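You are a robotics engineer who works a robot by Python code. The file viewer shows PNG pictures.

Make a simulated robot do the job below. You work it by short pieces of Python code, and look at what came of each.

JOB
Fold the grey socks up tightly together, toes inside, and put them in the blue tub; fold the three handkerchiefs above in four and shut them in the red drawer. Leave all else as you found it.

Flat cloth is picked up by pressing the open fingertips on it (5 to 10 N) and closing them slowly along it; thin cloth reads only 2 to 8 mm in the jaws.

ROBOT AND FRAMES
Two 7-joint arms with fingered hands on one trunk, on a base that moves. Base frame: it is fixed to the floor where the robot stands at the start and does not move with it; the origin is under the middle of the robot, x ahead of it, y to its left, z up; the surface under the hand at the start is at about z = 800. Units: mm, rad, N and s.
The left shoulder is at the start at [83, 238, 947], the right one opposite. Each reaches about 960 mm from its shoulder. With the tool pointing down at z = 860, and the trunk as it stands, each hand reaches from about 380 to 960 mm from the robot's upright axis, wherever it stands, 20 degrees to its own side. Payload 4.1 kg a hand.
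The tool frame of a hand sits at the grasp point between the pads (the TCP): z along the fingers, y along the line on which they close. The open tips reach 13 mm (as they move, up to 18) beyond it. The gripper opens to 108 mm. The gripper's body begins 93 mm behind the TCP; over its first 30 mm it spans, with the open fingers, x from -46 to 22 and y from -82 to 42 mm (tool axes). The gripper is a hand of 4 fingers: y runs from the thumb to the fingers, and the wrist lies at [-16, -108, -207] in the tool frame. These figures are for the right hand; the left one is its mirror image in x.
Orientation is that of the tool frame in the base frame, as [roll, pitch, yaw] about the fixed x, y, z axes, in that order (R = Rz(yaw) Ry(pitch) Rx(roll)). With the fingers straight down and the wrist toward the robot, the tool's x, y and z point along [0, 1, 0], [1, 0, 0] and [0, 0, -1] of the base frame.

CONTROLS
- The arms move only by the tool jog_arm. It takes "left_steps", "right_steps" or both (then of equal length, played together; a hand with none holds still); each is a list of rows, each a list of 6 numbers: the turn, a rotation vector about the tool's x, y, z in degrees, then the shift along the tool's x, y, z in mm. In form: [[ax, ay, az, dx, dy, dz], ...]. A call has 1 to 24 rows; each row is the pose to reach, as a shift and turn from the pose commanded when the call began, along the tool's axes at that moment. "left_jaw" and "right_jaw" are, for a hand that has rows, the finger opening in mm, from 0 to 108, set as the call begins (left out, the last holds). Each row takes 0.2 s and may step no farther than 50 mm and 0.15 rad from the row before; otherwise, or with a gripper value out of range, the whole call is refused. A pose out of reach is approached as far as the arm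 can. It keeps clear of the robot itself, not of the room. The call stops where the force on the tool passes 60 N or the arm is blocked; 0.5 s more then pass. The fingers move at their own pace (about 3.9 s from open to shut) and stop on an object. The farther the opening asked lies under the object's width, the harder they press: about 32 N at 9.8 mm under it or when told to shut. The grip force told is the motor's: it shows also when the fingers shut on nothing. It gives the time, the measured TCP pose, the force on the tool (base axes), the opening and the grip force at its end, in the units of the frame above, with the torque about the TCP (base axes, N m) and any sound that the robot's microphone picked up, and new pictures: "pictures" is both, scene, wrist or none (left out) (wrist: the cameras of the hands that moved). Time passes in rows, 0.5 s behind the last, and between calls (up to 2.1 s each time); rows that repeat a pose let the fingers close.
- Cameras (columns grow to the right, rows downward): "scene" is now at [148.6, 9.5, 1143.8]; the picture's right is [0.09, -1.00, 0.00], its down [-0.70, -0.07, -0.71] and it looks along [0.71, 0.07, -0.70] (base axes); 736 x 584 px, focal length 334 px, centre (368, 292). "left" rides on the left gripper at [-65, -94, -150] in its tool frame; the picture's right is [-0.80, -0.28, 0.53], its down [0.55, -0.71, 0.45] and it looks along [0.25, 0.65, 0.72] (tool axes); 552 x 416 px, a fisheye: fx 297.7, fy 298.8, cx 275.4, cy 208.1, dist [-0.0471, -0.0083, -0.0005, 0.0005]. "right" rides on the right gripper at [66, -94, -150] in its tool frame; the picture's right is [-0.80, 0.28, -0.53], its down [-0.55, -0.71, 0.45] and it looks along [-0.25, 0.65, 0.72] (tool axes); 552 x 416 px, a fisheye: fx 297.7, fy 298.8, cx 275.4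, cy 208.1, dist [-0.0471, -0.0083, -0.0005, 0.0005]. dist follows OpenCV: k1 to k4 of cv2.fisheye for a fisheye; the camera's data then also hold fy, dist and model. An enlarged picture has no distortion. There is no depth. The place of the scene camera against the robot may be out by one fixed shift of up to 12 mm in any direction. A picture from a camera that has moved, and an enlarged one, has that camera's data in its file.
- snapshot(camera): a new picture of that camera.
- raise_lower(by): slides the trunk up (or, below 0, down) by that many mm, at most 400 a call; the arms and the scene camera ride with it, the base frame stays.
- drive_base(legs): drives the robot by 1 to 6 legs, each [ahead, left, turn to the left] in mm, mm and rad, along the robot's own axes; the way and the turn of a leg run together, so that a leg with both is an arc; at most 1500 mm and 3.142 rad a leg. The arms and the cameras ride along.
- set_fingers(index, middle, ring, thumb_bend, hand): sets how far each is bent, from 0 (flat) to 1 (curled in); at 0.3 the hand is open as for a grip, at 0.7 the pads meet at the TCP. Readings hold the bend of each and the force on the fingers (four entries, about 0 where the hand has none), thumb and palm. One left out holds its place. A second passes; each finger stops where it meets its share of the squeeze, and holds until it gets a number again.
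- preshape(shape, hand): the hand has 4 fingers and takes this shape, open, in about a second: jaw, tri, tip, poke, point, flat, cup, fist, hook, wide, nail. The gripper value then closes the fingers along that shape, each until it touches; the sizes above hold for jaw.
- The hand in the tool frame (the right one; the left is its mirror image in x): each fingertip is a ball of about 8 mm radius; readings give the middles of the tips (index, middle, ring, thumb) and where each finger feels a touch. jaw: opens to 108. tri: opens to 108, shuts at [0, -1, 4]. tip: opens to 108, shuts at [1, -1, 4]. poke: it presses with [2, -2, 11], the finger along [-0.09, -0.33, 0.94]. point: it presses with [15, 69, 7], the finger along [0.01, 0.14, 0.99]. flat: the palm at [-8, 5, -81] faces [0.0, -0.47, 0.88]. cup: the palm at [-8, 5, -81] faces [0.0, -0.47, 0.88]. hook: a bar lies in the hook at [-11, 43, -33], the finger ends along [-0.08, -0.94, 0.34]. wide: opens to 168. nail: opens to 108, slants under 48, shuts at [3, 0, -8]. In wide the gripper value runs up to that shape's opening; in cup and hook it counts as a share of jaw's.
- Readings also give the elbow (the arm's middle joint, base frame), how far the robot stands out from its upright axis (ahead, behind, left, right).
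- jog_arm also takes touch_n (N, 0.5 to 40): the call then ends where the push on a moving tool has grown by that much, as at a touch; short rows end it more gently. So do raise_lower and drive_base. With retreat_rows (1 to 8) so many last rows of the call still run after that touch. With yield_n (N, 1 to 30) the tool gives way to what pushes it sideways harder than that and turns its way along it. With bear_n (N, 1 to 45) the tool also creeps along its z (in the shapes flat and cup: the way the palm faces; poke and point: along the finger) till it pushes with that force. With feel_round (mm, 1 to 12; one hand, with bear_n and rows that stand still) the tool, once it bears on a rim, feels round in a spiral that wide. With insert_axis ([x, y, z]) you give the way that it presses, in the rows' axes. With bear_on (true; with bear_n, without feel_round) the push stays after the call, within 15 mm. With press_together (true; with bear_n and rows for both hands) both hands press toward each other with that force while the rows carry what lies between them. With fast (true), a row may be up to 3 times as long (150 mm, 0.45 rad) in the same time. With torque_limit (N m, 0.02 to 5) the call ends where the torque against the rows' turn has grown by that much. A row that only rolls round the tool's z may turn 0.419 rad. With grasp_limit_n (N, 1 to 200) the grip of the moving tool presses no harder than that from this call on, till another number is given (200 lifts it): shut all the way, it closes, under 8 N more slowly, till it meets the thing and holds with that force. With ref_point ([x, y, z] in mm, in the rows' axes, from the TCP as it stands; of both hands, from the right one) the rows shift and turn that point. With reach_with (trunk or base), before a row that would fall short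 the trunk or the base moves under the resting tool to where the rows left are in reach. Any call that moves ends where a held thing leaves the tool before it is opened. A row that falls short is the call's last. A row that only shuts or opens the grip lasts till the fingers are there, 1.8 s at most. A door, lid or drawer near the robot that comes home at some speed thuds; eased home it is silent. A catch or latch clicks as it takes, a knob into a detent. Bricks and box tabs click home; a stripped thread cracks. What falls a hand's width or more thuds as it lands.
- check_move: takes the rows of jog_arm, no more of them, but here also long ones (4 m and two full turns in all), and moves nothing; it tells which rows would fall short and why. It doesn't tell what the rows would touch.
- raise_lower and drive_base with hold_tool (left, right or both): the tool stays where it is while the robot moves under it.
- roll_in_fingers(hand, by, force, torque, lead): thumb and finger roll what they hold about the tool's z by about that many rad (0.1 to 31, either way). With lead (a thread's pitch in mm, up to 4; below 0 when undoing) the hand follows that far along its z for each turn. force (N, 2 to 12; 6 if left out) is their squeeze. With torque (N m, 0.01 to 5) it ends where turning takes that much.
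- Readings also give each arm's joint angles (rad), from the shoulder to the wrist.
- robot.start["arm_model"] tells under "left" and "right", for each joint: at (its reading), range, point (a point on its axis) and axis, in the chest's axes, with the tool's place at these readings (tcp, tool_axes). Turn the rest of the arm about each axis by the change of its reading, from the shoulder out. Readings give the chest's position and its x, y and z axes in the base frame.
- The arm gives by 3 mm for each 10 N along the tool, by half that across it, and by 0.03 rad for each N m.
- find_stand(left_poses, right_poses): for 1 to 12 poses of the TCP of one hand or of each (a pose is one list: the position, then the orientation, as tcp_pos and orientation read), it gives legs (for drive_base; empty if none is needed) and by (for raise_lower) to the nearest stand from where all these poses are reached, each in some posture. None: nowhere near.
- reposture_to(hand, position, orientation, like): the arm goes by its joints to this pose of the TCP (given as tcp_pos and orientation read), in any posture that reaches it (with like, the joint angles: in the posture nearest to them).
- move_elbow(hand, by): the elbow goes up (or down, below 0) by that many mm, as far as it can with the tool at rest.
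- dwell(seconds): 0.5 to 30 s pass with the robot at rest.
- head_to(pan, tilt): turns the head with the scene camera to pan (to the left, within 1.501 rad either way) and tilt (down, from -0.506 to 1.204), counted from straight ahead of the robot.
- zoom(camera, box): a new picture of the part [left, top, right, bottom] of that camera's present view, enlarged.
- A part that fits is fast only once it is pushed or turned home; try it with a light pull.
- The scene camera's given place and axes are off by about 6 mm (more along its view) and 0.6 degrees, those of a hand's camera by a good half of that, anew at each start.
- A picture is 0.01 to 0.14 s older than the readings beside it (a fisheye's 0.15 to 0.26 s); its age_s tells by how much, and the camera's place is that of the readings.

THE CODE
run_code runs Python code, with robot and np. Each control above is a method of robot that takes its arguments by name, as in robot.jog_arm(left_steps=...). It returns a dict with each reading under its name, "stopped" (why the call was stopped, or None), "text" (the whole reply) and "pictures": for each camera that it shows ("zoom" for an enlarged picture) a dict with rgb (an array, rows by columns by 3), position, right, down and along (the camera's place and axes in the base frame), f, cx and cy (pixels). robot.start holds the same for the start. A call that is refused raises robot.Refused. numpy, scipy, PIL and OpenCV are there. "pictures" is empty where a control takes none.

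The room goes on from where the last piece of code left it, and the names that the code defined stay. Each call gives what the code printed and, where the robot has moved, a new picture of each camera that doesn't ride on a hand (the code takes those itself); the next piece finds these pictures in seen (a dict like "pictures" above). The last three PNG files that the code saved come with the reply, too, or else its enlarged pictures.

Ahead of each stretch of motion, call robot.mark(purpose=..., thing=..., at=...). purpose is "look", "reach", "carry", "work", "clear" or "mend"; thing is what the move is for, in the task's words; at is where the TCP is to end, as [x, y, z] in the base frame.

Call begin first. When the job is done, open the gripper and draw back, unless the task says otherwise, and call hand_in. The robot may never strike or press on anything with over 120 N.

Request:
begin()

```text
The code runs in /workdir/runs/start0.
clock: 0.0
left_tcp_pos: [566.3, 389.5, 872.9]
left_orientation: [-3.14, 0.0, 1.571]
left_wrist_force: [0.0, 0.0, 0.0]
left_wrist_torque: [0.0, 0.0, 0.0]
left_opening: 107.4
left_grasp_force: 0.0
left_shape: jaw
left_bend: [0.3, 0.3, 0.3, 0.3]
left_finger forces: [0.1, 0.1, 0.0, 0.0, 0.1, 0.0]
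left_fingertips: [[-8.9, 60.5, 3.9], [10.0, 62.2, 3.7], [27.6, 61.6, 0.2], [7.0, -61.2, 2.5]]
left_joint angles: [0.625, 1.279, -0.112, 2.239, 1.197, -1.669, 0.836]
left_elbow: [235.0, 586.0, 890.0]
right_tcp_pos: [638.0, -182.3, 857.5]
right_orientation: [-3.14, 0.0, 1.571]
right_wrist_force: [0.0, 0.0, 0.0]
right_wrist_torque: [0.0, 0.0, 0.0]
right_opening: 107.8
right_grasp_force: 0.1
right_shape: jaw
right_bend: [0.3, 0.3, 0.3, 0.3]
right_finger forces: [0.0, 0.0, 0.0, 0.0, 0.1, 0.0]
right_fingertips: [[8.5, 60.3, 4.1], [-9.6, 62.0, 3.5], [-28.7, 62.2, -0.3], [-7.1, -60.4, 1.6]]
right_joint angles: [1.279, 1.031, -0.747, 1.791, -2.028, 1.593, -2.232]
right_elbow: [384.0, -483.0, 967.0]
trunk travel left (down, up): [-449.0, 491.0]
robot x, y, heading: [-2.9, -2.5, -0.001]
stands out: [720.0, 290.0, 670.0, 560.0]
chest position: [3.7, 0.6, 942.5]
chest axes: [[1.0, 0.0, -0.0039], [0.0, 1.0, -0.0007], [0.0039, 0.0007, 1.0]]
head pan, tilt: [0.093, 0.773]
at 0 s; pictures: scene
```

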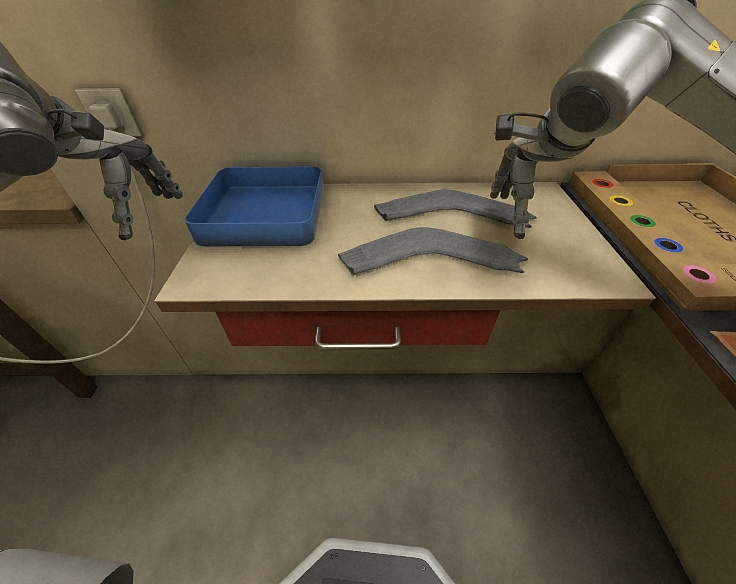

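```python
import numpy as np, cv2
from PIL import Image
print(robot.start.keys())
p=robot.start['pictures']['scene']
print({k:v for k,v in p.items() if k!='rgb'})
print(robot.start['arm_model'])
z=robot.zoom(camera='scene',box=[320,160,560,300])
print(z.keys())
print({k:v for k,v in z['pictures']['zoom'].items() if k!='rgb'})
z2=robot.zoom(camera='scene',box=[150,140,560,380])
```

```text
dict_keys(['stopped', 'text', 'clock', 'left_tcp_pos', 'left_orientation', 'left_wrist_force', 'left_wrist_torque', 'left_opening', 'left_grasp_force', 'left_shape', 'left_bend', 'left_finger forces', 'left_fingertips', 'left_joint angles', 'left_elbow', 'right_tcp_pos', 'right_orientation', 'right_wrist_force', 'right_wrist_torque', 'right_opening', 'right_grasp_force', 'right_shape', 'right_bend', 'right_finger forces', 'right_fingertips', 'right_joint angles', 'right_elbow', 'trunk travel left (down, up)', 'robot x, y, heading', 'stands out', 'chest position', 'chest axes', 'head pan, tilt', 'pictures', 'arm_model'])
{'position': array([ 148.6,    9.5, 1143.8]), 'right': array([ 9.230e-02, -9.957e-01,  3.000e-04]), 'down': array([-0.6988, -0.065 , -0.7124]), 'along': array([ 0.7094,  0.0656, -0.7018]), 'f': 334.2, 'cx': 368.0, 'cy': 292.0, 'age_s': 0.031}
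{'left': {'at': [0.62518, 1.2802, -0.1124, 2.23926, 1.19764, -1.66853, 0.83566], 'range': [[-1.15192, 2.96706], [-0.40143, 2.56563], [-2.56563, 2.56563], [0.03491, 2.51327], [-2.86234, 2.86234], [-2.00713, 2.00713], [-3.00197, 3.00197]], 'point': [[66.3, 165.0, 0.7], [79.0, 237.4, 4.7], [116.6, 343.9, -16.4], [231.2, 585.8, -51.0], [305.8, 526.5, 4.4], [450.1, 404.3, 141.9], [483.4, 404.4, 98.2]], 'axis': [[0.0012, -0.9551, -0.2961], [0.8087, -0.1733, 0.5621], [-0.3266, -0.9271, 0.1841], [0.3955, -0.3109, -0.8643], [-0.4713, 0.7389, -0.4815], [-0.5899, -0.67, -0.4508], [-0.6065, -0.0009, 0.7951]], 'slides': [False, False, False, False, False, False, False], 'tcp': [559.5, 388.4, -64.4], 'tool_axes': [[0.0003, 1.0, 0.0013], [1.0, -0.0003, 0.0059], [0.0059, 0.0013, -1.0]]}, 'right': {'at': [1.27845, 1.03149, -0.74752, 1.79123, -2.02772, 1.59383, -2.2314], 'range': [[-1.15192, 2.96706], [-0.40143, 2.56563], [-2.56563, 2.56563], [0.03491, 2.51327], [-2.86234, 2.86234], [-2.00713, 2.00713], [-3.00197, 3.00197]], 'point': [[66.3, -166.3, 0.5], [87.1, -235.3, 15.3], [168.9, -315.9, 14.7], [380.3, -483.4, 25.9], [456.6, -417.1, 69.8], [521.9, -199.8, 126.3], [555.3, -199.8, 82.6]], 'axis': [[-0.0011, -0.9555, 0.2949], [-0.2846, -0.2824, -0.9161], [0.7126, -0.7016, -0.0051], [-0.2768, -0.2878, 0.9168], [0.4733, 0.7895, 0.3907], [-0.6284, 0.6134, -0.4783], [0.6062, 0.001, -0.7953]], 'slides': [False, False, False, False, False, False, False], 'tcp': [631.3, -183.4, -80.0], 'tool_axes': [[-0.0008, 1.0, 0.0006], [1.0, 0.0008, 0.0055], [0.0055, 0.0006, -1.0]]}}
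dict_keys(['stopped', 'text', '3.07 times; it has an f, cx and cy of its own', 'pictures'])
{'position': array([ 148.6,    9.5, 1143.8]), 'right': array([ 9.230e-02, -9.957e-01,  3.000e-04]), 'down': array([-0.6988, -0.065 , -0.7124]), 'along': array([ 0.7094,  0.0656, -0.7018]), 'f': 1025.0, 'cx': 147.2, 'cy': 482.1, 'age_s': 0.031}
at 0 s; pictures: 002_zoom.png, 003_zoom.png
```

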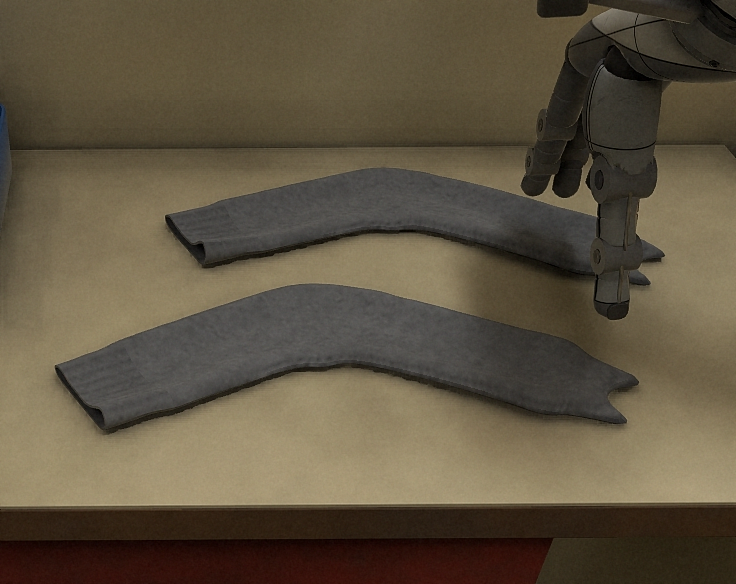

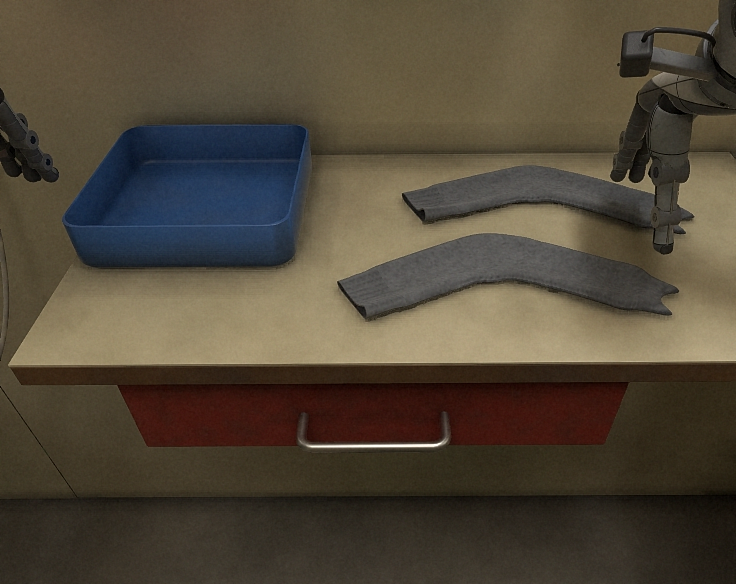

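```python
S0=robot.start['pictures']['scene']
robot.mark(purpose="look",thing="handkerchiefs",at=[638,-182,857])
r=robot.head_to(pan=0.0,tilt=0.0)
print(r['text'])
```

```text
clock: 1.5
left_tcp_pos: [566.4, 389.5, 872.7]
left_orientation: [-3.138, 0.0, 1.571]
left_wrist_force: [0.2, 0.5, 0.4]
left_wrist_torque: [-0.1, 0.23, 0.0]
left_opening: 107.4
left_grasp_force: 0.0
left_shape: jaw
left_bend: [0.3, 0.3, 0.3, 0.3]
left_finger forces: [0.0, 0.0, 0.1, 0.0, 0.0, 0.0]
left_fingertips: [[-8.9, 60.5, 3.9], [10.0, 62.2, 3.7], [27.6, 61.6, 0.2], [7.0, -61.2, 2.5]]
left_joint angles: [0.625, 1.279, -0.113, 2.239, 1.199, -1.669, 0.836]
left_elbow: [235.0, 586.0, 890.0]
right_tcp_pos: [638.0, -182.4, 857.7]
right_orientation: [-3.138, 0.002, 1.571]
right_wrist_force: [0.7, -0.9, 0.3]
right_wrist_torque: [0.11, 0.14, 0.05]
right_opening: 107.8
right_grasp_force: 0.1
right_shape: jaw
right_bend: [0.3, 0.3, 0.3, 0.3]
right_finger forces: [0.0, 0.0, 0.0, 0.0, 0.0, 0.0]
right_fingertips: [[8.5, 60.3, 4.1], [-9.6, 62.0, 3.5], [-28.7, 62.2, -0.3], [-7.1, -60.4, 1.6]]
right_joint angles: [1.279, 1.031, -0.749, 1.791, -2.026, 1.595, -2.232]
right_elbow: [384.0, -483.0, 968.0]
trunk travel left (down, up): [-449.0, 491.0]
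robot x, y, heading: [-2.9, -2.5, -0.001]
stands out: [720.0, 290.0, 670.0, 560.0]
chest position: [3.7, 0.6, 942.5]
chest axes: [[1.0, 0.0, -0.0039], [0.0, 1.0, -0.0007], [0.0039, 0.0007, 1.0]]
head pan, tilt: [0.0, 0.0]
at 2 s; pictures: scene
```

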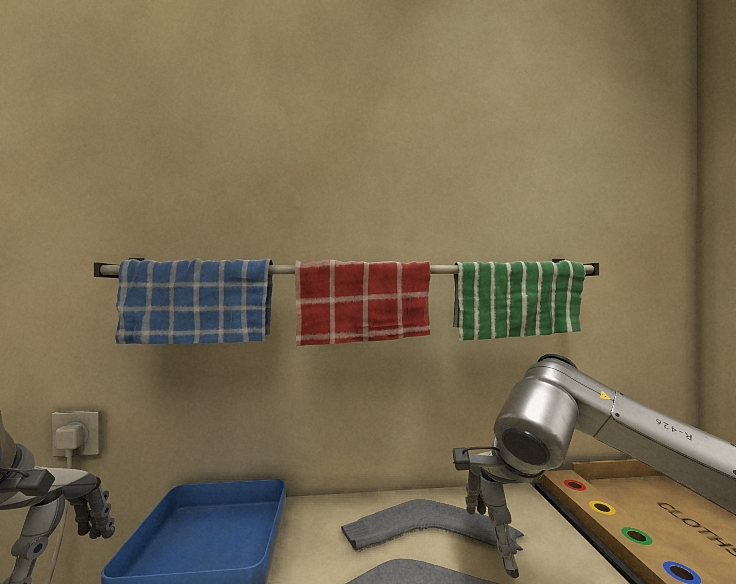

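```python
S1=seen['scene']
print({k:v for k,v in S1.items() if k!='rgb'})
Z={}
for n,b in dict(b=[85,225,290,380],r=[270,225,470,380],g=[420,225,620,380]).items():
    Z[n]=robot.zoom(camera='scene',box=b)['pictures']['zoom']
    print({k:v for k,v in Z[n].items() if k in('f','cx','cy')})
```

```text
{'position': array([1.6260e+02, 8.0000e-01, 1.2263e+03]), 'right': array([-3.e-04, -1.e+00,  7.e-04]), 'down': array([-3.1e-03, -7.0e-04, -1.0e+00]), 'along': array([ 1.0e+00, -3.0e-04, -3.1e-03]), 'f': 334.2, 'cx': 368.0, 'cy': 292.0, 'age_s': 0.044}
{'f': 1200.0, 'cx': 1016.0, 'cy': 254.3}
{'f': 1230.0, 'cx': 360.6, 'cy': 253.4}
{'f': 1230.0, 'cx': -191.4, 'cy': 253.4}
at 2 s; pictures: 006_zoom.png, 007_zoom.png, 008_zoom.png
```

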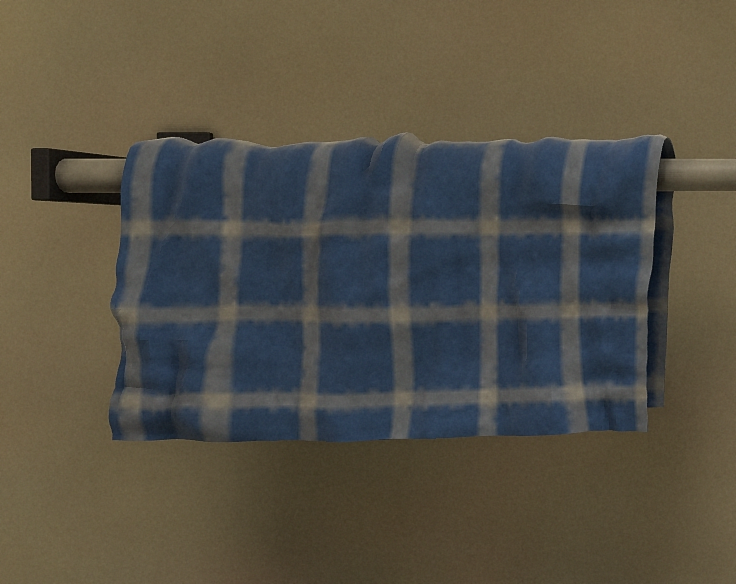

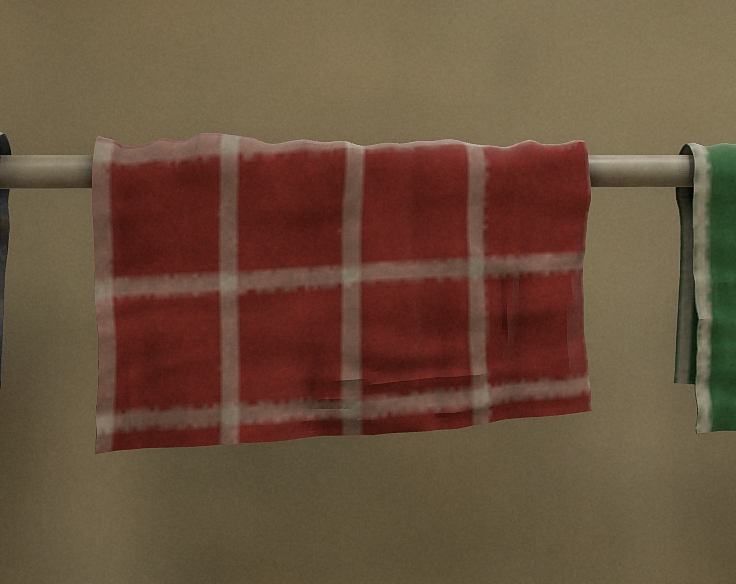

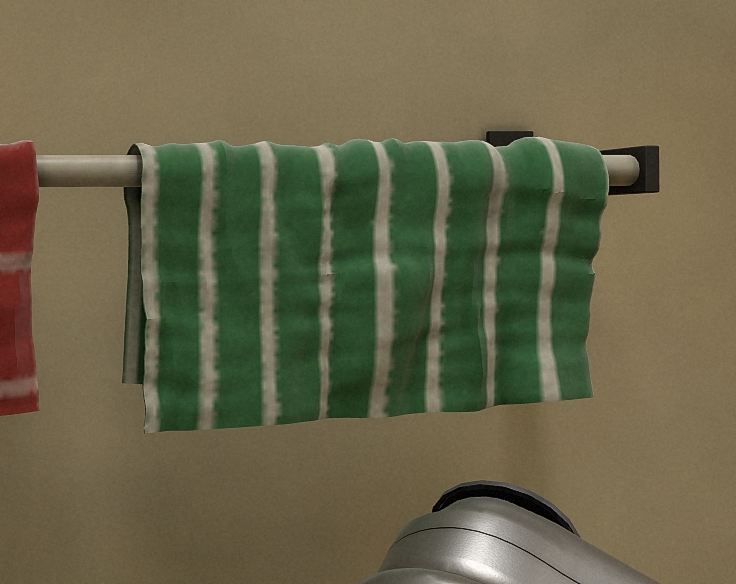

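```python
from scipy.spatial.transform import Rotation as Rot
np.set_printoptions(precision=1,suppress=True,linewidth=160)
def ray(P,u,v):
    if 'dist' in P and P.get('dist') is not None:
        K=np.array([[P['f'],0,P['cx']],[0,P.get('fy',P['f']),P['cy']],[0,0,1]],float)
        x,y=cv2.fisheye.undistortPoints(np.array([[[u,v]]],float),K,np.array(P['dist'],float))[0,0]
    else:
        x=(u-P['cx'])/P['f']; y=(v-P['cy'])/P['f']
    d=np.array(P['along'])+x*np.array(P['right'])+y*np.array(P['down'])
    return np.array(P['position'],float),d/np.linalg.norm(d)
def onz(P,u,v,z):
    o,d=ray(P,u,v); return o+d*(z-o[2])/d[2]
def onx(P,u,v,x):
    o,d=ray(P,u,v); return o+d*(x-o[0])/d[0]
def proj(P,X):
    X=np.array(X,float)-P['position']
    a=X@P['along'];x=X@P['right']/a;y=X@P['down']/a
    if 'dist' in P and P.get('dist') is not None:
        K=np.array([[P['f'],0,P['cx']],[0,P.get('fy',P['f']),P['cy']],[0,0,1]],float)
        return cv2.fisheye.distortPoints(np.array([[[x,y]]],float),K,np.array(P['dist'],float))[0,0]
    return np.array([P['cx']+P['f']*x,P['cy']+P['f']*y])
def tri(*obs):
    A=np.zeros((3,3));b=np.zeros(3);L=[]
    for P,u,v in obs:
        o,d=ray(P,u,v);M=np.eye(3)-np.outer(d,d);A+=M;b+=M@o;L.append((o,M))
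    X=np.linalg.solve(A,b)
    return X,[round(float(np.linalg.norm(M@(X-o))),1) for o,M in L]
for n,(u,v) in dict(FL=(155,301),FR=(654,299),BR=(559,182),BM=(325,183),tubFL=(197,245),tubFR=(311,245),s1cuffA=(338,254),s1cuffB=(354,275),s1heel=(422,227),s1in=(432,254),s1toeA=(528,259),s1toeB=(524,272),s2cuffA=(374,206),s2cuffB=(386,221),s2heel=(445,190),s2in=(445,209),s2toeA=(536,218),s2toeB=(531,226)).items():
    print(n,onz(S0,u,v,800))
print('tub corner BR', tri((S0,322,167),(S1,284,480)))
print('tub corner BL', tri((S0,220,168),(S1,177,485)))
print('cuffA', tri((S0,374,206),(S1,342,527)))
print('cuffB', tri((S0,386,221),(S1,355,549)))
print('table BR', tri((S0,559,182),(S1,538,484)))
print('plug', tri((S0,76,89),(S1,52,412)))
for n,(u,v) in dict(BR=(538,484),BM=(287,496)).items():
    print(n,onz(S1,u,v,800))
```

```text
FL [449.8 342.5 800. ]
FR [ 519.9 -368.6  800. ]
BR [ 878.8 -345.3  800. ]
BM [826.3 166.9 800. ]
tubFL [583.1 343.3 800. ]
tubFR [601.1 149.2 800. ]
s1cuffA [580.9  99.4 800. ]
s1cuffB [531.4  66.6 800. ]
s1heel [673.7 -40.9 800. ]
s1in [595.3 -55.7 800. ]
s1toeA [ 596.6 -210.9  800. ]
s1toeB [ 563.  -196.7  800. ]
s2cuffA [739.3  52.2 800. ]
s2cuffB [687.5  25.6 800. ]
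s2heel [818.7 -92.7 800. ]
s2in [741.  -87.2 800. ]
s2toeA [ 724.1 -256.3  800. ]
s2toeB [ 695.5 -240.1  800. ]
tub corner BR (array([954. , 199.9, 777.8]), [0.4, 0.4])
tub corner BL (array([935.5, 451.2, 774.4]), [7.3, 7.3])
cuffA (array([883. ,  59.5, 716.3]), [3.1, 3.1])
cuffB (array([836.5,  28.3, 704.8]), [1.8, 1.8])
table BR (array([ 986.1, -408.4,  749.9]), [10.1, 10.1])
plug (array([961.6, 759.3, 936. ]), [2.1, 2.1])
BR [ 899.7 -375.4  800. ]
BM [856.  168.7 800. ]
at 2 s; pictures: none, as the robot has not moved
```

```python
def Rm(o): return Rot.from_euler('xyz',o).as_matrix()
def tips(r,h):
    R=Rm(r[h+'_orientation']);return np.array(r[h+'_tcp_pos'])+np.array(r[h+'_fingertips'])@R.T
def save(P,name,pts=(),scale=1):
    im=np.ascontiguousarray(P['rgb']).copy()
    if scale!=1: im=cv2.resize(im,None,fx=scale,fy=scale,interpolation=cv2.INTER_CUBIC)
    for X in pts:
        u,v=proj(P,X);cv2.circle(im,(int(round((u+.5)*scale-.5)),int(round((v+.5)*scale-.5))),2,(255,0,255),-1)
    Image.fromarray(im).save(name)
WL0=robot.snapshot(camera='left')['pictures']['left']
WR0=robot.snapshot(camera='right')['pictures']['right']
print({k:v for k,v in WR0.items() if k!='rgb'})
T=list(tips(r,'left'))+list(tips(r,'right'))
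save(WL0,'wl.png',tips(r,'left'),2);save(WR0,'wr.png',tips(r,'right'),2);save(S0,'s0.png',T,2)
```

```text
{'position': array([ 545.4, -117.6, 1008. ]), 'right': array([ 0.3, -0.8,  0.5]), 'down': array([-0.7, -0.5, -0.4]), 'along': array([ 0.6, -0.2, -0.7]), 'f': 297.7, 'cx': 275.4, 'cy': 208.1, 'fy': 298.8, 'dist': array([-0., -0., -0.,  0.]), 'model': 'fisheye', 'age_s': 0.171}
at 2 s; pictures: wl.png, wr.png, s0.png
```

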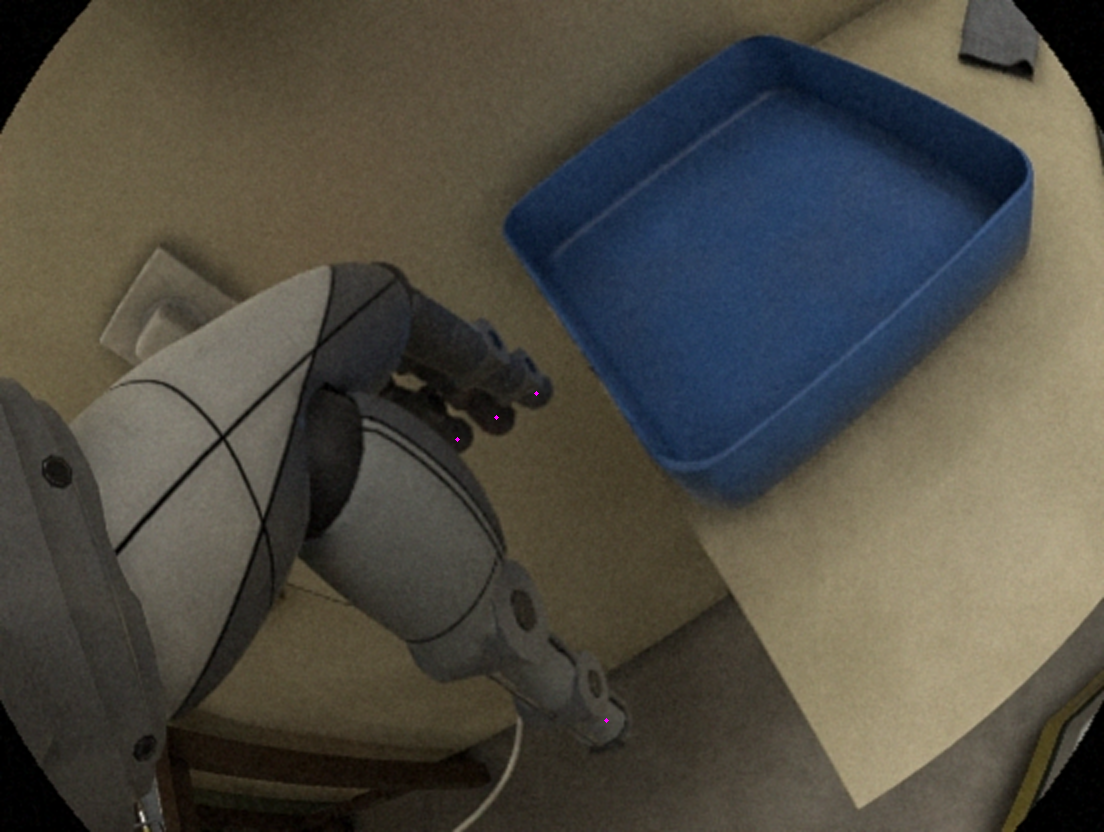

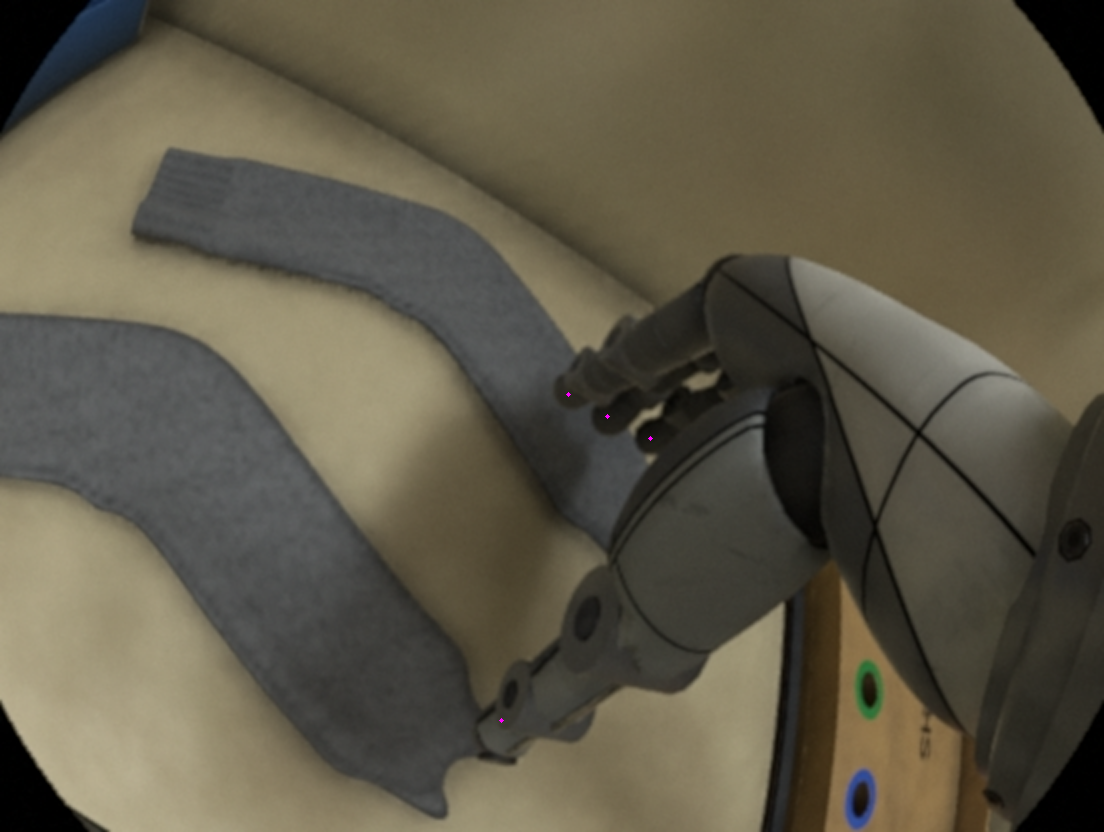

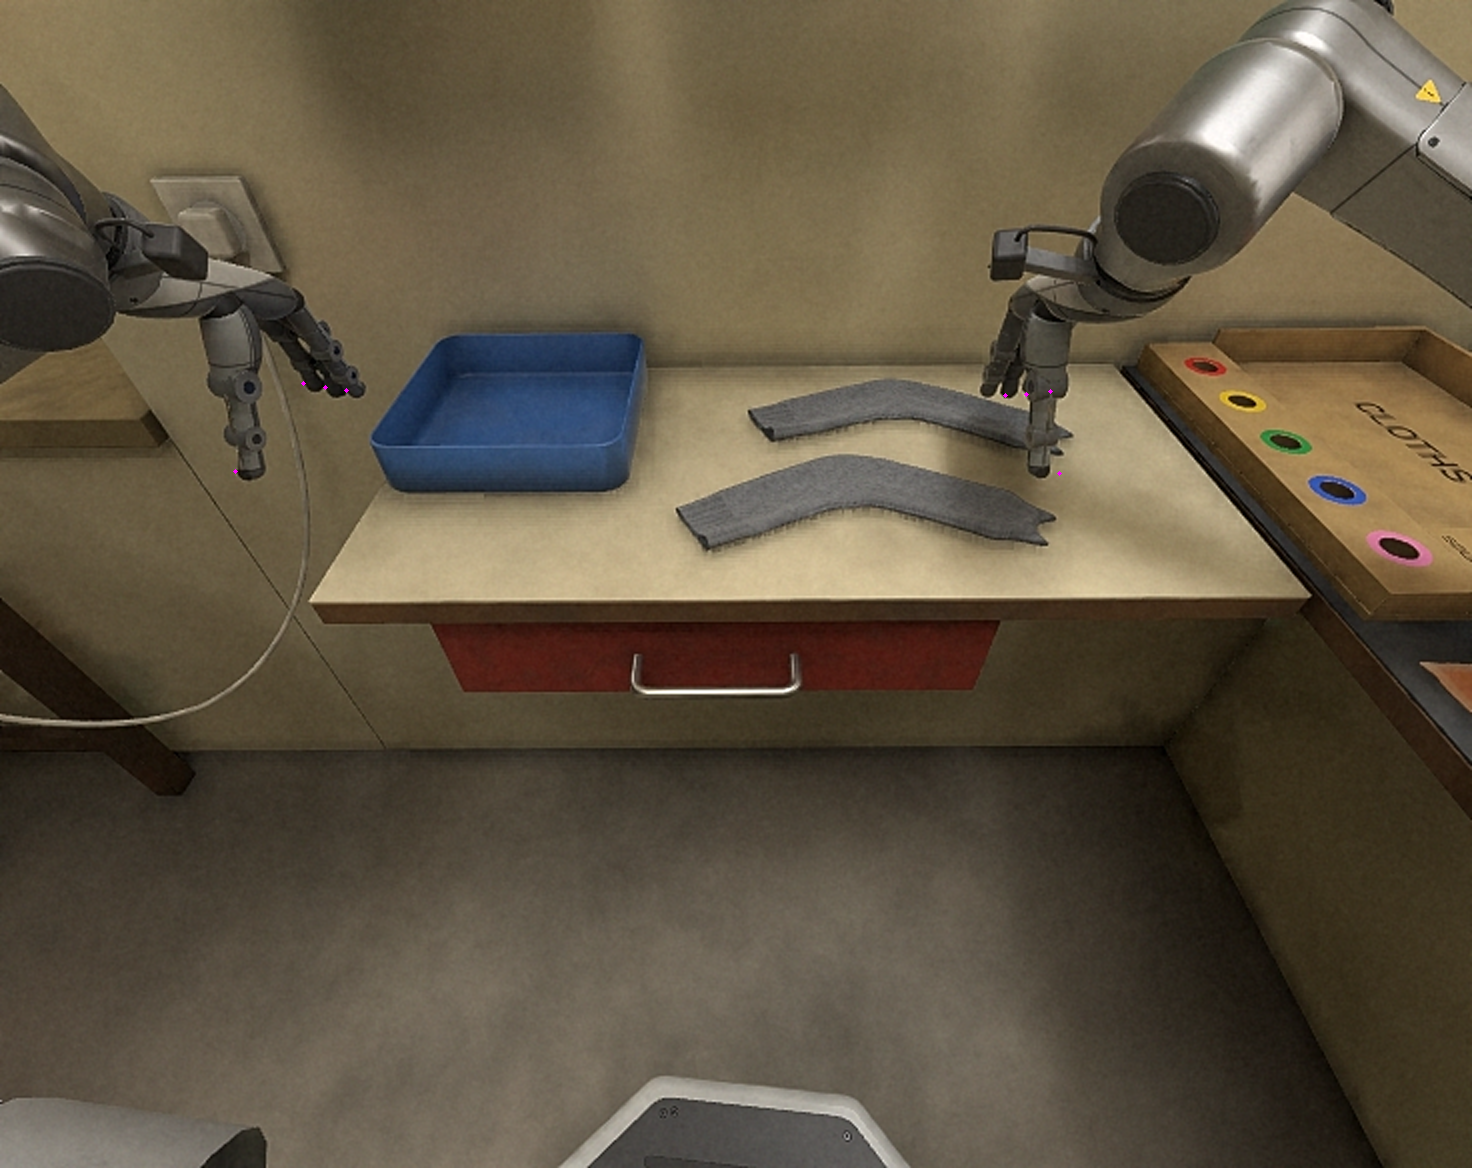

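```python
def crop(P,box,name,s=6):
    l,t,rr,b=box
    im=cv2.resize(np.ascontiguousarray(P['rgb'][t:b,l:rr]),None,fx=s,fy=s,interpolation=cv2.INTER_CUBIC)
    im=np.clip((im/255.)**0.7*255,0,255).astype(np.uint8)
    Image.fromarray(im).save(name)
crop(S0,[100,150,340,320],'a.png',5)
ZA=robot.zoom(camera='scene',box=[0,440,180,584])['pictures']['zoom']
ZB=robot.zoom(camera='scene',box=[330,440,560,584])['pictures']['zoom']
def g(P,name,gam=0.7,pts=()):
    im=np.clip((P['rgb']/255.)**gam*255,0,255).astype(np.uint8).copy()
    for X in pts:
        u,v=proj(P,X);cv2.circle(im,(int(round(u)),int(round(v))),2,(255,0,255),-1)
    Image.fromarray(im).save(name)
g(ZA,'b.png');g(ZB,'c.png')
Z002=z['pictures']['zoom'];Z003=z2['pictures']['zoom']
r1=r
```

```text
at 2 s; pictures: a.png, b.png, c.png
```

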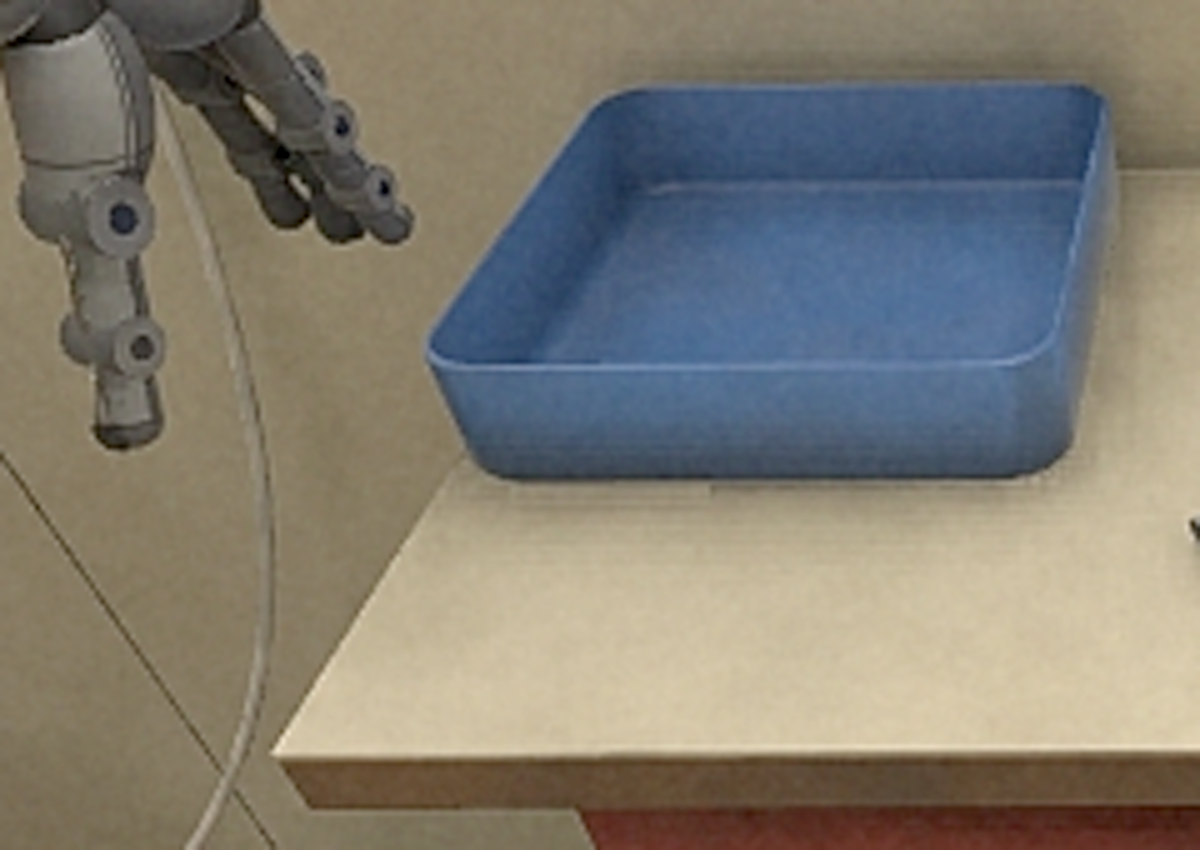

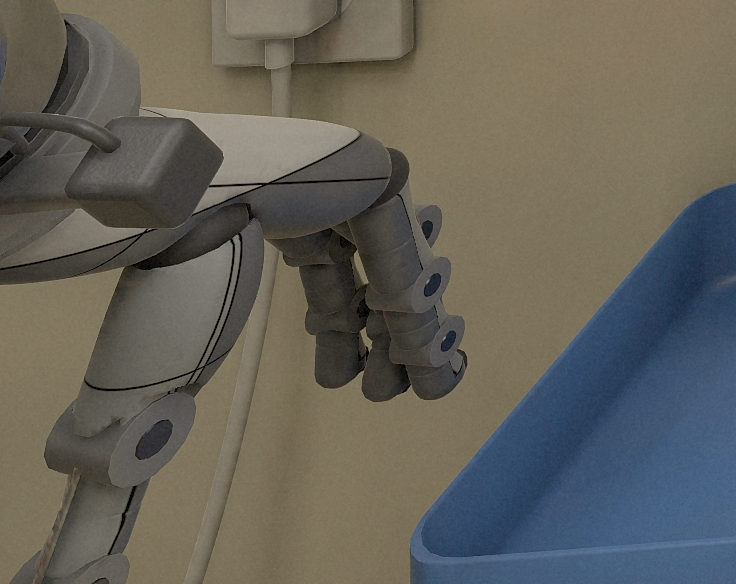

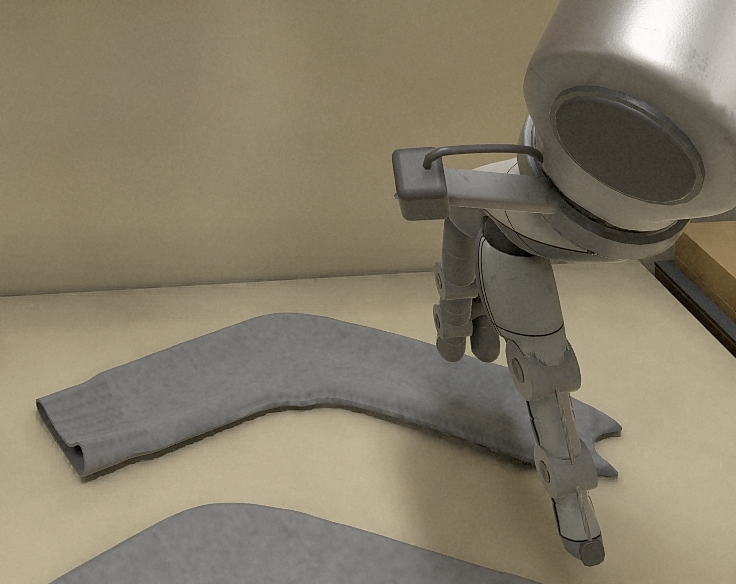

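```python
from scipy.optimize import least_squares
def corr(P,x):
    Q=dict(P);B=np.array([P['right'],P['down'],P['along']],float).T
    Q['position']=np.array(P['position'])+B@x[:3]+x[6:9]
    B2=B@Rot.from_rotvec(x[3:6]).as_matrix()
    Q['right'],Q['down'],Q['along']=B2.T
    return Q
TL=tips(r1,'left');TR=tips(r1,'right')
known=[(S0,100+390/5,150+222/5,TL[0]),(S0,100+339/5,150+221/5,TL[1]),(S0,100+287/5,150+207/5,TL[2]),(S0,100+128/5,150+415/5,TL[3]),
 (Z002,534,184,TR[0]),(Z002,566,185,TR[1]),(Z002,611,299,TR[3]),
 (ZA,434,377,TL[0]),(ZA,384,379,TL[1]),(ZA,336,367,TL[2]),
 (ZB,451,347,TR[0]),(ZB,485,348,TR[1]),(ZB,580,540,TR[3])]
# free points
free={'s2cA':[(Z002,165,215),(ZB,36,400),('R',168/2,148/2),('L',960/2,56/2)],
 's2cB':[(Z002,204,265),(ZB,83,476),('R',133/2,234/2),('L',1033/2,77/2)],
 's1toeB':[(Z002,627,421),('R',444/2,817/2)],
 's2toeA':[(Z002,665,256),(ZB,622,430)],
 's2toeB':[(Z002,650,282),(ZB,619,475)],
 'FL':[(S0,100+272/5,150+755/5),('L',860/2,808/2)],
 'plugTL':[(S0,151/2,178/2),(S1,52,412),('L',101/2,342/2)],
 'plugTR':[(S0,240/2,176/2),(S1,99,411),('L',160/2,248/2)],
 'green':[(S0,1286/2,441/2),('R',869/2,690/2),(S1,634,536)],
 'blue':[(S0,1337/2,490/2),('R',861/2,799/2),(S1,683,574)],
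}
names=list(free)
def cam(P,x):
    if isinstance(P,str):
        return corr(WL0,np.r_[x[9:15],0,0,0]) if P=='L' else corr(WR0,np.r_[x[15:21],0,0,0])
    return corr(P,x[:9])
def res(x):
    e=[]
    for P,u,v,X in known:
        e+=list((proj(cam(P,x),X)-[u,v])*334/P['f']/0.8)
    for P,u,v,X in [('L',537/2,392/2,TL[0]),('L',498/2,417/2,TL[1]),('R',572/2,391/2,TR[0]),('R',610/2,416/2,TR[1]),('R',653/2,436/2,TR[2])]:
        e+=list((proj(cam(P,x),X)-[u,v])/1.5)
    for i,n in enumerate(names):
        X=x[21+3*i:24+3*i]
        for P,u,v in free[n]:
            C=cam(P,x);e+=list((proj(C,X)-[u,v])*334/C['f']/0.8)
    e+=list(x[:3]/[5,5,12])+list(x[3:6]/0.01)+list(x[6:9]/6)
    for k in(9,15): e+=list(x[k:k+3]/3)+list(x[k+3:k+6]/0.005)
    return np.array(e)
x0=np.r_[np.zeros(21),np.concatenate([tri(*[(cam(P,np.zeros(21)),u,v) for P,u,v in free[n]])[0] for n in names])]
sol=least_squares(res,x0,x_scale=np.r_[[1,1,1,.002,.002,.002,1,1,1],[1,1,1,.002,.002,.002]*2,np.ones(3*len(names))])
x=sol.x;print(x[:3],np.degrees(x[3:6]),x[6:9]);print(x[9:12],np.degrees(x[12:15]),x[15:18],np.degrees(x[18:21]))
for i,n in enumerate(names):print(n,x[21+3*i:24+3*i])
print(res(x))
CX=x[:21].copy()
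```

```text
[  2.1   5.1 -17.8] [-0.  -0.2  0.3] [-4.8 -4.1  1.2]
[-0.8 -0.1  0.6] [-0.  -0.  -0.2] [-1.4  0.6  2.9] [-0.   0.  -0.1]
s2cA [722.1  46.2 810.3]
s2cB [673.9  18.2 806.2]
s1toeB [ 544.9 -205.5  805. ]
s2toeA [ 710.5 -268.5  802. ]
s2toeB [ 678.7 -251.8  802.7]
FL [440.7 350.5 798.6]
plugTL [789.4 614.2 988.6]
plugTR [793.8 527.4 989.8]
green [ 665.2 -421.3  834.6]
blue [ 598.2 -433.   831.5]
[-0.3  0.6  0.1 -0.4 -0.3  0.5  0.9  1.3  0.7  0.3  0.3 -0.6  0.3  0.1 -0.3  1.   0.2 -0.8 -0.4  0.4  0.   1.1 -0.1 -0.7 -0.4 -1.5  0.1  0.2 -0.2 -0.1 -0.3
 -0.   0.1 -0.7  0.3  0.1  0.2 -0.4 -0.6  0.4  0.1  0.2 -0.1 -0.4  0.2 -1.2 -0.3  0.3  0.   0.3 -0.1  0.2  0.1 -0.  -0.  -0.   0.1  0.  -0.1 -0.   0.5  0.2
 -0.5 -0.  -0.1  0.   0.  -0.  -0.  -0.4  0.3  0.3 -0.1  0.3  0.4  0.1 -0.7 -0.5  0.2 -0.1 -1.3 -0.5  0.2 -0.   1.1 -0.   1.1  0.3 -0.3  0.  -0.8  0.1  0.4
  1.  -1.5 -0.1 -0.3  0.6 -0.8 -0.7  0.2 -0.3 -0.   0.2 -0.  -0.  -0.7 -0.5  0.2  1.  -0.1  0.2 -0.5]
at 2 s; pictures: none, as the robot has not moved
```

```python
def CS(P): return corr(P,CX[:9])
def CL(P): return corr(P,np.r_[CX[9:15],0,0,0])
def CR(P): return corr(P,np.r_[CX[15:21],0,0,0])
def projN(P,X):
    X=np.array(X,float)-P['position']
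    a=X@P['along'];x=X@P['right']/a;y=X@P['down']/a
    if P.get('dist') is not None:
        K=np.array([[P['f'],0,P['cx']],[0,P.get('fy',P['f']),P['cy']],[0,0,1]],float)
        o=cv2.fisheye.distortPoints(np.stack([x,y],-1).reshape(-1,1,2),K,np.array(P['dist'],float)).reshape(-1,2)
    else: o=np.stack([P['cx']+P['f']*x,P['cy']+P['f']*y],-1)
    o[a<=1]=-1e4
    return o
def top(P,name,xr=(420,900),yr=(-400,400),z=802,s=1.5,gam=0.7,grid=50,pts=()):
    xs=xr[1]-(np.arange(int((xr[1]-xr[0])*s))+.5)/s; ys=yr[1]-(np.arange(int((yr[1]-yr[0])*s))+.5)/s
    Y,X=np.meshgrid(ys,xs);uv=projN(P,np.stack([X,Y,np.full_like(X,z)],-1).reshape(-1,3)).reshape(*X.shape,2).astype(np.float32)-0.5
    im=cv2.remap(np.ascontiguousarray(P['rgb']),uv[...,0],uv[...,1],cv2.INTER_CUBIC)
    im=np.clip((im/255.)**gam*255,0,255).astype(np.uint8);raw=im.copy();ov=im.copy()
    for gx in range(int(np.ceil(xr[0]/grid))*grid,xr[1],grid):
        v=int((xr[1]-gx)*s);cv2.line(ov,(0,v),(im.shape[1],v),(255,255,255),1)
    for gy in range(int(np.ceil(yr[0]/grid))*grid,yr[1],grid):
        u=int((yr[1]-gy)*s);cv2.line(ov,(u,0),(u,im.shape[0]),(255,255,255),1)
    im=cv2.addWeighted(im,.7,ov,.3,0)
    for gx in range(int(np.ceil(xr[0]/grid))*grid,xr[1],grid): cv2.putText(im,str(gx),(2,int((xr[1]-gx)*s)-2),0,.4,(255,255,0),1)
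    for gy in range(int(np.ceil(yr[0]/grid))*grid,yr[1],grid): cv2.putText(im,str(gy),(int((yr[1]-gy)*s)+2,12),0,.4,(255,255,0),1)
    for p in pts: cv2.circle(im,(int((yr[1]-p[1])*s),int((xr[1]-p[0])*s)),3,(255,0,255),-1)
    if name: Image.fromarray(im).save(name)
    return raw
C0=CS(S0);C1=CS(S1)
top(C0,'a.png',xr=(400,920),yr=(-450,420),z=801,s=1.4)
top(CR(WR0),'b.png',xr=(480,860),yr=(-320,130),z=805,s=2.4)
for n,(u,v) in dict(FL=(154.4,301),FR=(655,298.5),BR=(559,182.5),BM=(325,184),tubFL=(197,245.5),tubFR=(311,245)).items():
    print(n,onz(C0,u,v,800))
print('tub rim', tri((C0,186,221),(CS(ZA),411,548)), tri((C0,321,169),(C1,285,482),(CL(WL0),765/2,37/2)))
```

```text
FL [439.5 349.1 800. ]
FR [ 506.6 -384.2  800. ]
BR [ 868.4 -358.   800. ]
BM [820.6 164.1 800. ]
tubFL [575.8 347.9 800. ]
tubFR [593.8 147.3 800. ]
tub rim (array([582.2, 352.8, 845.9]), [0.1, 0.1]) (array([790.3, 161.4, 849.2]), [1.0, 0.9, 0.1])
at 2 s; pictures: a.png, b.png
```

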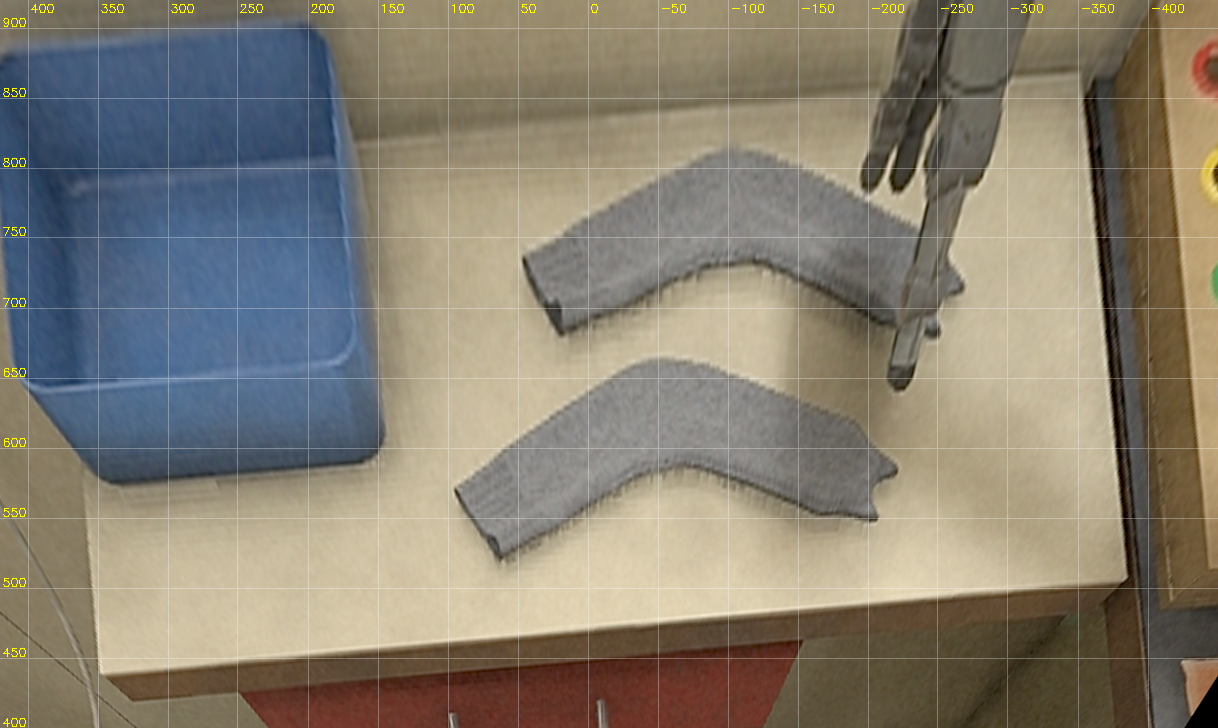

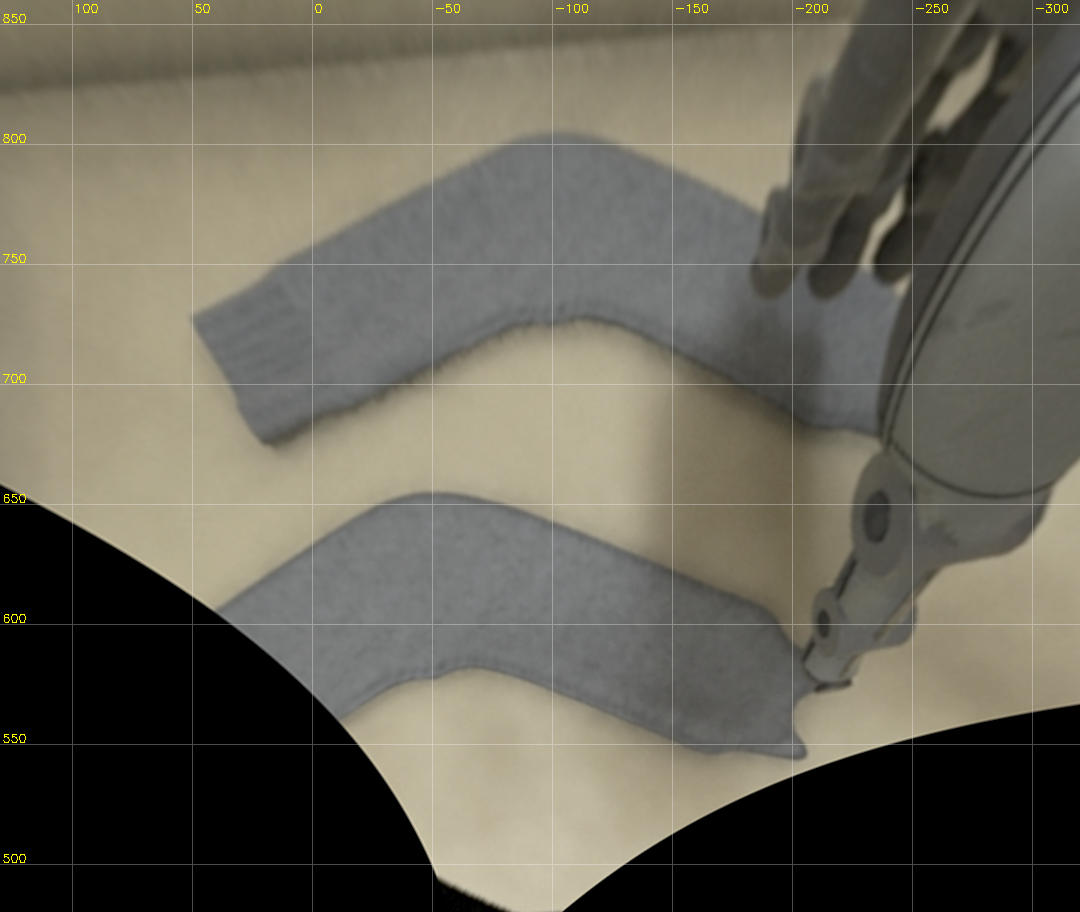

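```python
TH=0.0913
U=np.array([np.cos(TH),np.sin(TH),0]);V=np.array([-np.sin(TH),np.cos(TH),0]);W=np.array([0,0,1.])
TB=np.array([U,V,W]).T
def T(X): return np.array(X,float)@TB      # base->table axes
def B(u,v=None,z=None):
    p=np.array(u,float) if v is None else np.array([u,v,z],float)
    return p@TB.T
def onu(P,a,b,u):
    o,d=ray(P,a,b);return o+d*(u-o@U)/(d@U)
def onv(P,a,b,v):
    o,d=ray(P,a,b);return o+d*(v-o@V)/(d@V)
Zb,Zr,Zg=[CS(Z[k]) for k in 'brg']
a=T(onu(Zb,185,133,828));print('plateL',a, 'tipL',T(onv(Zb,40,174,a[1])),T(onv(Zb,60,175,a[1]-6)))
a=T(onu(Zg,509,132,828));print('plateR',a, 'tipR',T(onv(Zg,652,169,a[1])),T(onv(Zg,634,170,a[1]+6)))
for uu in (720,740):
  print('rail u',uu,T(onu(Zb,90,159,uu)),T(onu(Zb,90,192,uu)),T(onu(Zr,630,155,uu)),T(onu(Zr,630,186,uu)),T(onu(Zg,620,155,uu)),T(onu(Zg,620,185,uu)))
  for n,P,pts in (('b',Zb,[(128,143),(664,135),(112,440),(647,431)]),('r',Zr,[(96,138),(586,141),(96,453),(591,410)]),('g',Zg,[(138,144),(600,148),(145,433),(593,397)])):
    print(n,[T(onu(P,*q,uu-(0 if i<2 else 14))) for i,q in enumerate(pts)])
  print('back',T(onu(Zb,664,406,uu+14)),T(onu(Zg,123,383,uu+14)))
C3=CS(Z003)
print('edge',T(onu(C3,19,384,469.5)),T(onu(C3,500,383,469.5)))
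for uu in (472,480,490): print('drawer',uu,[T(onu(C3,*q,uu)) for q in [(118,386),(628,383),(147,446),(605,445),(303,414),(444,414)]])
print(T(C0['position']))
```

```text
plateL [ 828.   373.7 1288.2] tipL [ 718.6  373.7 1259.1] [ 722.4  367.7 1258.9]
plateR [ 828.  -495.7 1289.3] tipR [ 718.3 -495.7 1260.2] [ 722.9 -489.7 1260. ]
rail u 720 [ 720.   353.2 1266. ] [ 720.   353.3 1251. ] [ 720.  -200.5 1267. ] [ 720.  -200.4 1252. ] [ 720.  -479.9 1267.4] [ 720.  -479.8 1252.3]
b [array([ 720. ,  336.9, 1273.3]), array([ 720. ,   97.6, 1277.7]), array([ 706. ,  336.1, 1139.9]), array([ 706. ,  103.4, 1139.6])]
r [array([ 720. ,   53.8, 1274.6]), array([ 720. , -178.8, 1273.7]), array([ 706. ,   53. , 1130.2]), array([ 706. , -176.7, 1145.9])]
g [array([ 720. , -230.3, 1272.4]), array([ 720. , -469.1, 1270.9]), array([ 706. , -228. , 1134.1]), array([ 706. , -454.2, 1147.6])]
back [ 734.   101.2 1147.5] [ 734.  -227.3 1154.8]
rail u 740 [ 740.   366.  1267.5] [ 740.   366.1 1252. ] [ 740.  -206.8 1268.6] [ 740.  -206.7 1253.1] [ 740.  -495.7 1268.9] [ 740.  -495.7 1253.3]
b [array([ 740. ,  349.1, 1275.1]), array([ 740. ,  101.6, 1279.6]), array([ 726. ,  348.6, 1137. ]), array([ 726. ,  107.7, 1136.7])]
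r [array([ 740. ,   56.3, 1276.4]), array([ 740. , -184.3, 1275.5]), array([ 726. ,   55.5, 1127. ]), array([ 726. , -182.3, 1143.2])]
g [array([ 740. , -237.7, 1274.1]), array([ 740. , -484.7, 1272.6]), array([ 726. , -235.4, 1131. ]), array([ 726. , -469.6, 1144.9])]
back [ 754.   105.2 1145. ] [ 754.  -234.3 1152.5]
edge [469.5 308.3 777.4] [469.5 -99.8 775.7]
drawer 472 [array([472. , 226.9, 771.5]), array([ 472. , -209.8,  772.2]), array([472. , 227.2, 685.5]), array([ 472. , -211.6,  683.9]), array([472. ,  72.4, 732.6]), array([472. , -54.9, 731.7])]
drawer 480 [array([480. , 232.4, 762.6]), array([ 480. , -214.4,  763.3]), array([480. , 232.7, 674.6]), array([ 480. , -216.3,  673. ]), array([480. ,  74.3, 722.8]), array([480. , -55.9, 721.9])]
drawer 490 [array([490. , 239.3, 751.5]), array([ 490. , -220.2,  752.2]), array([490. , 239.6, 661. ]), array([ 490. , -222.2,  659.3]), array([490. ,  76.7, 710.6]), array([490. , -57.2, 709.6])]
[ 127.4   -9.9 1153.9]
at 2 s; pictures: none, as the robot has not moved
```

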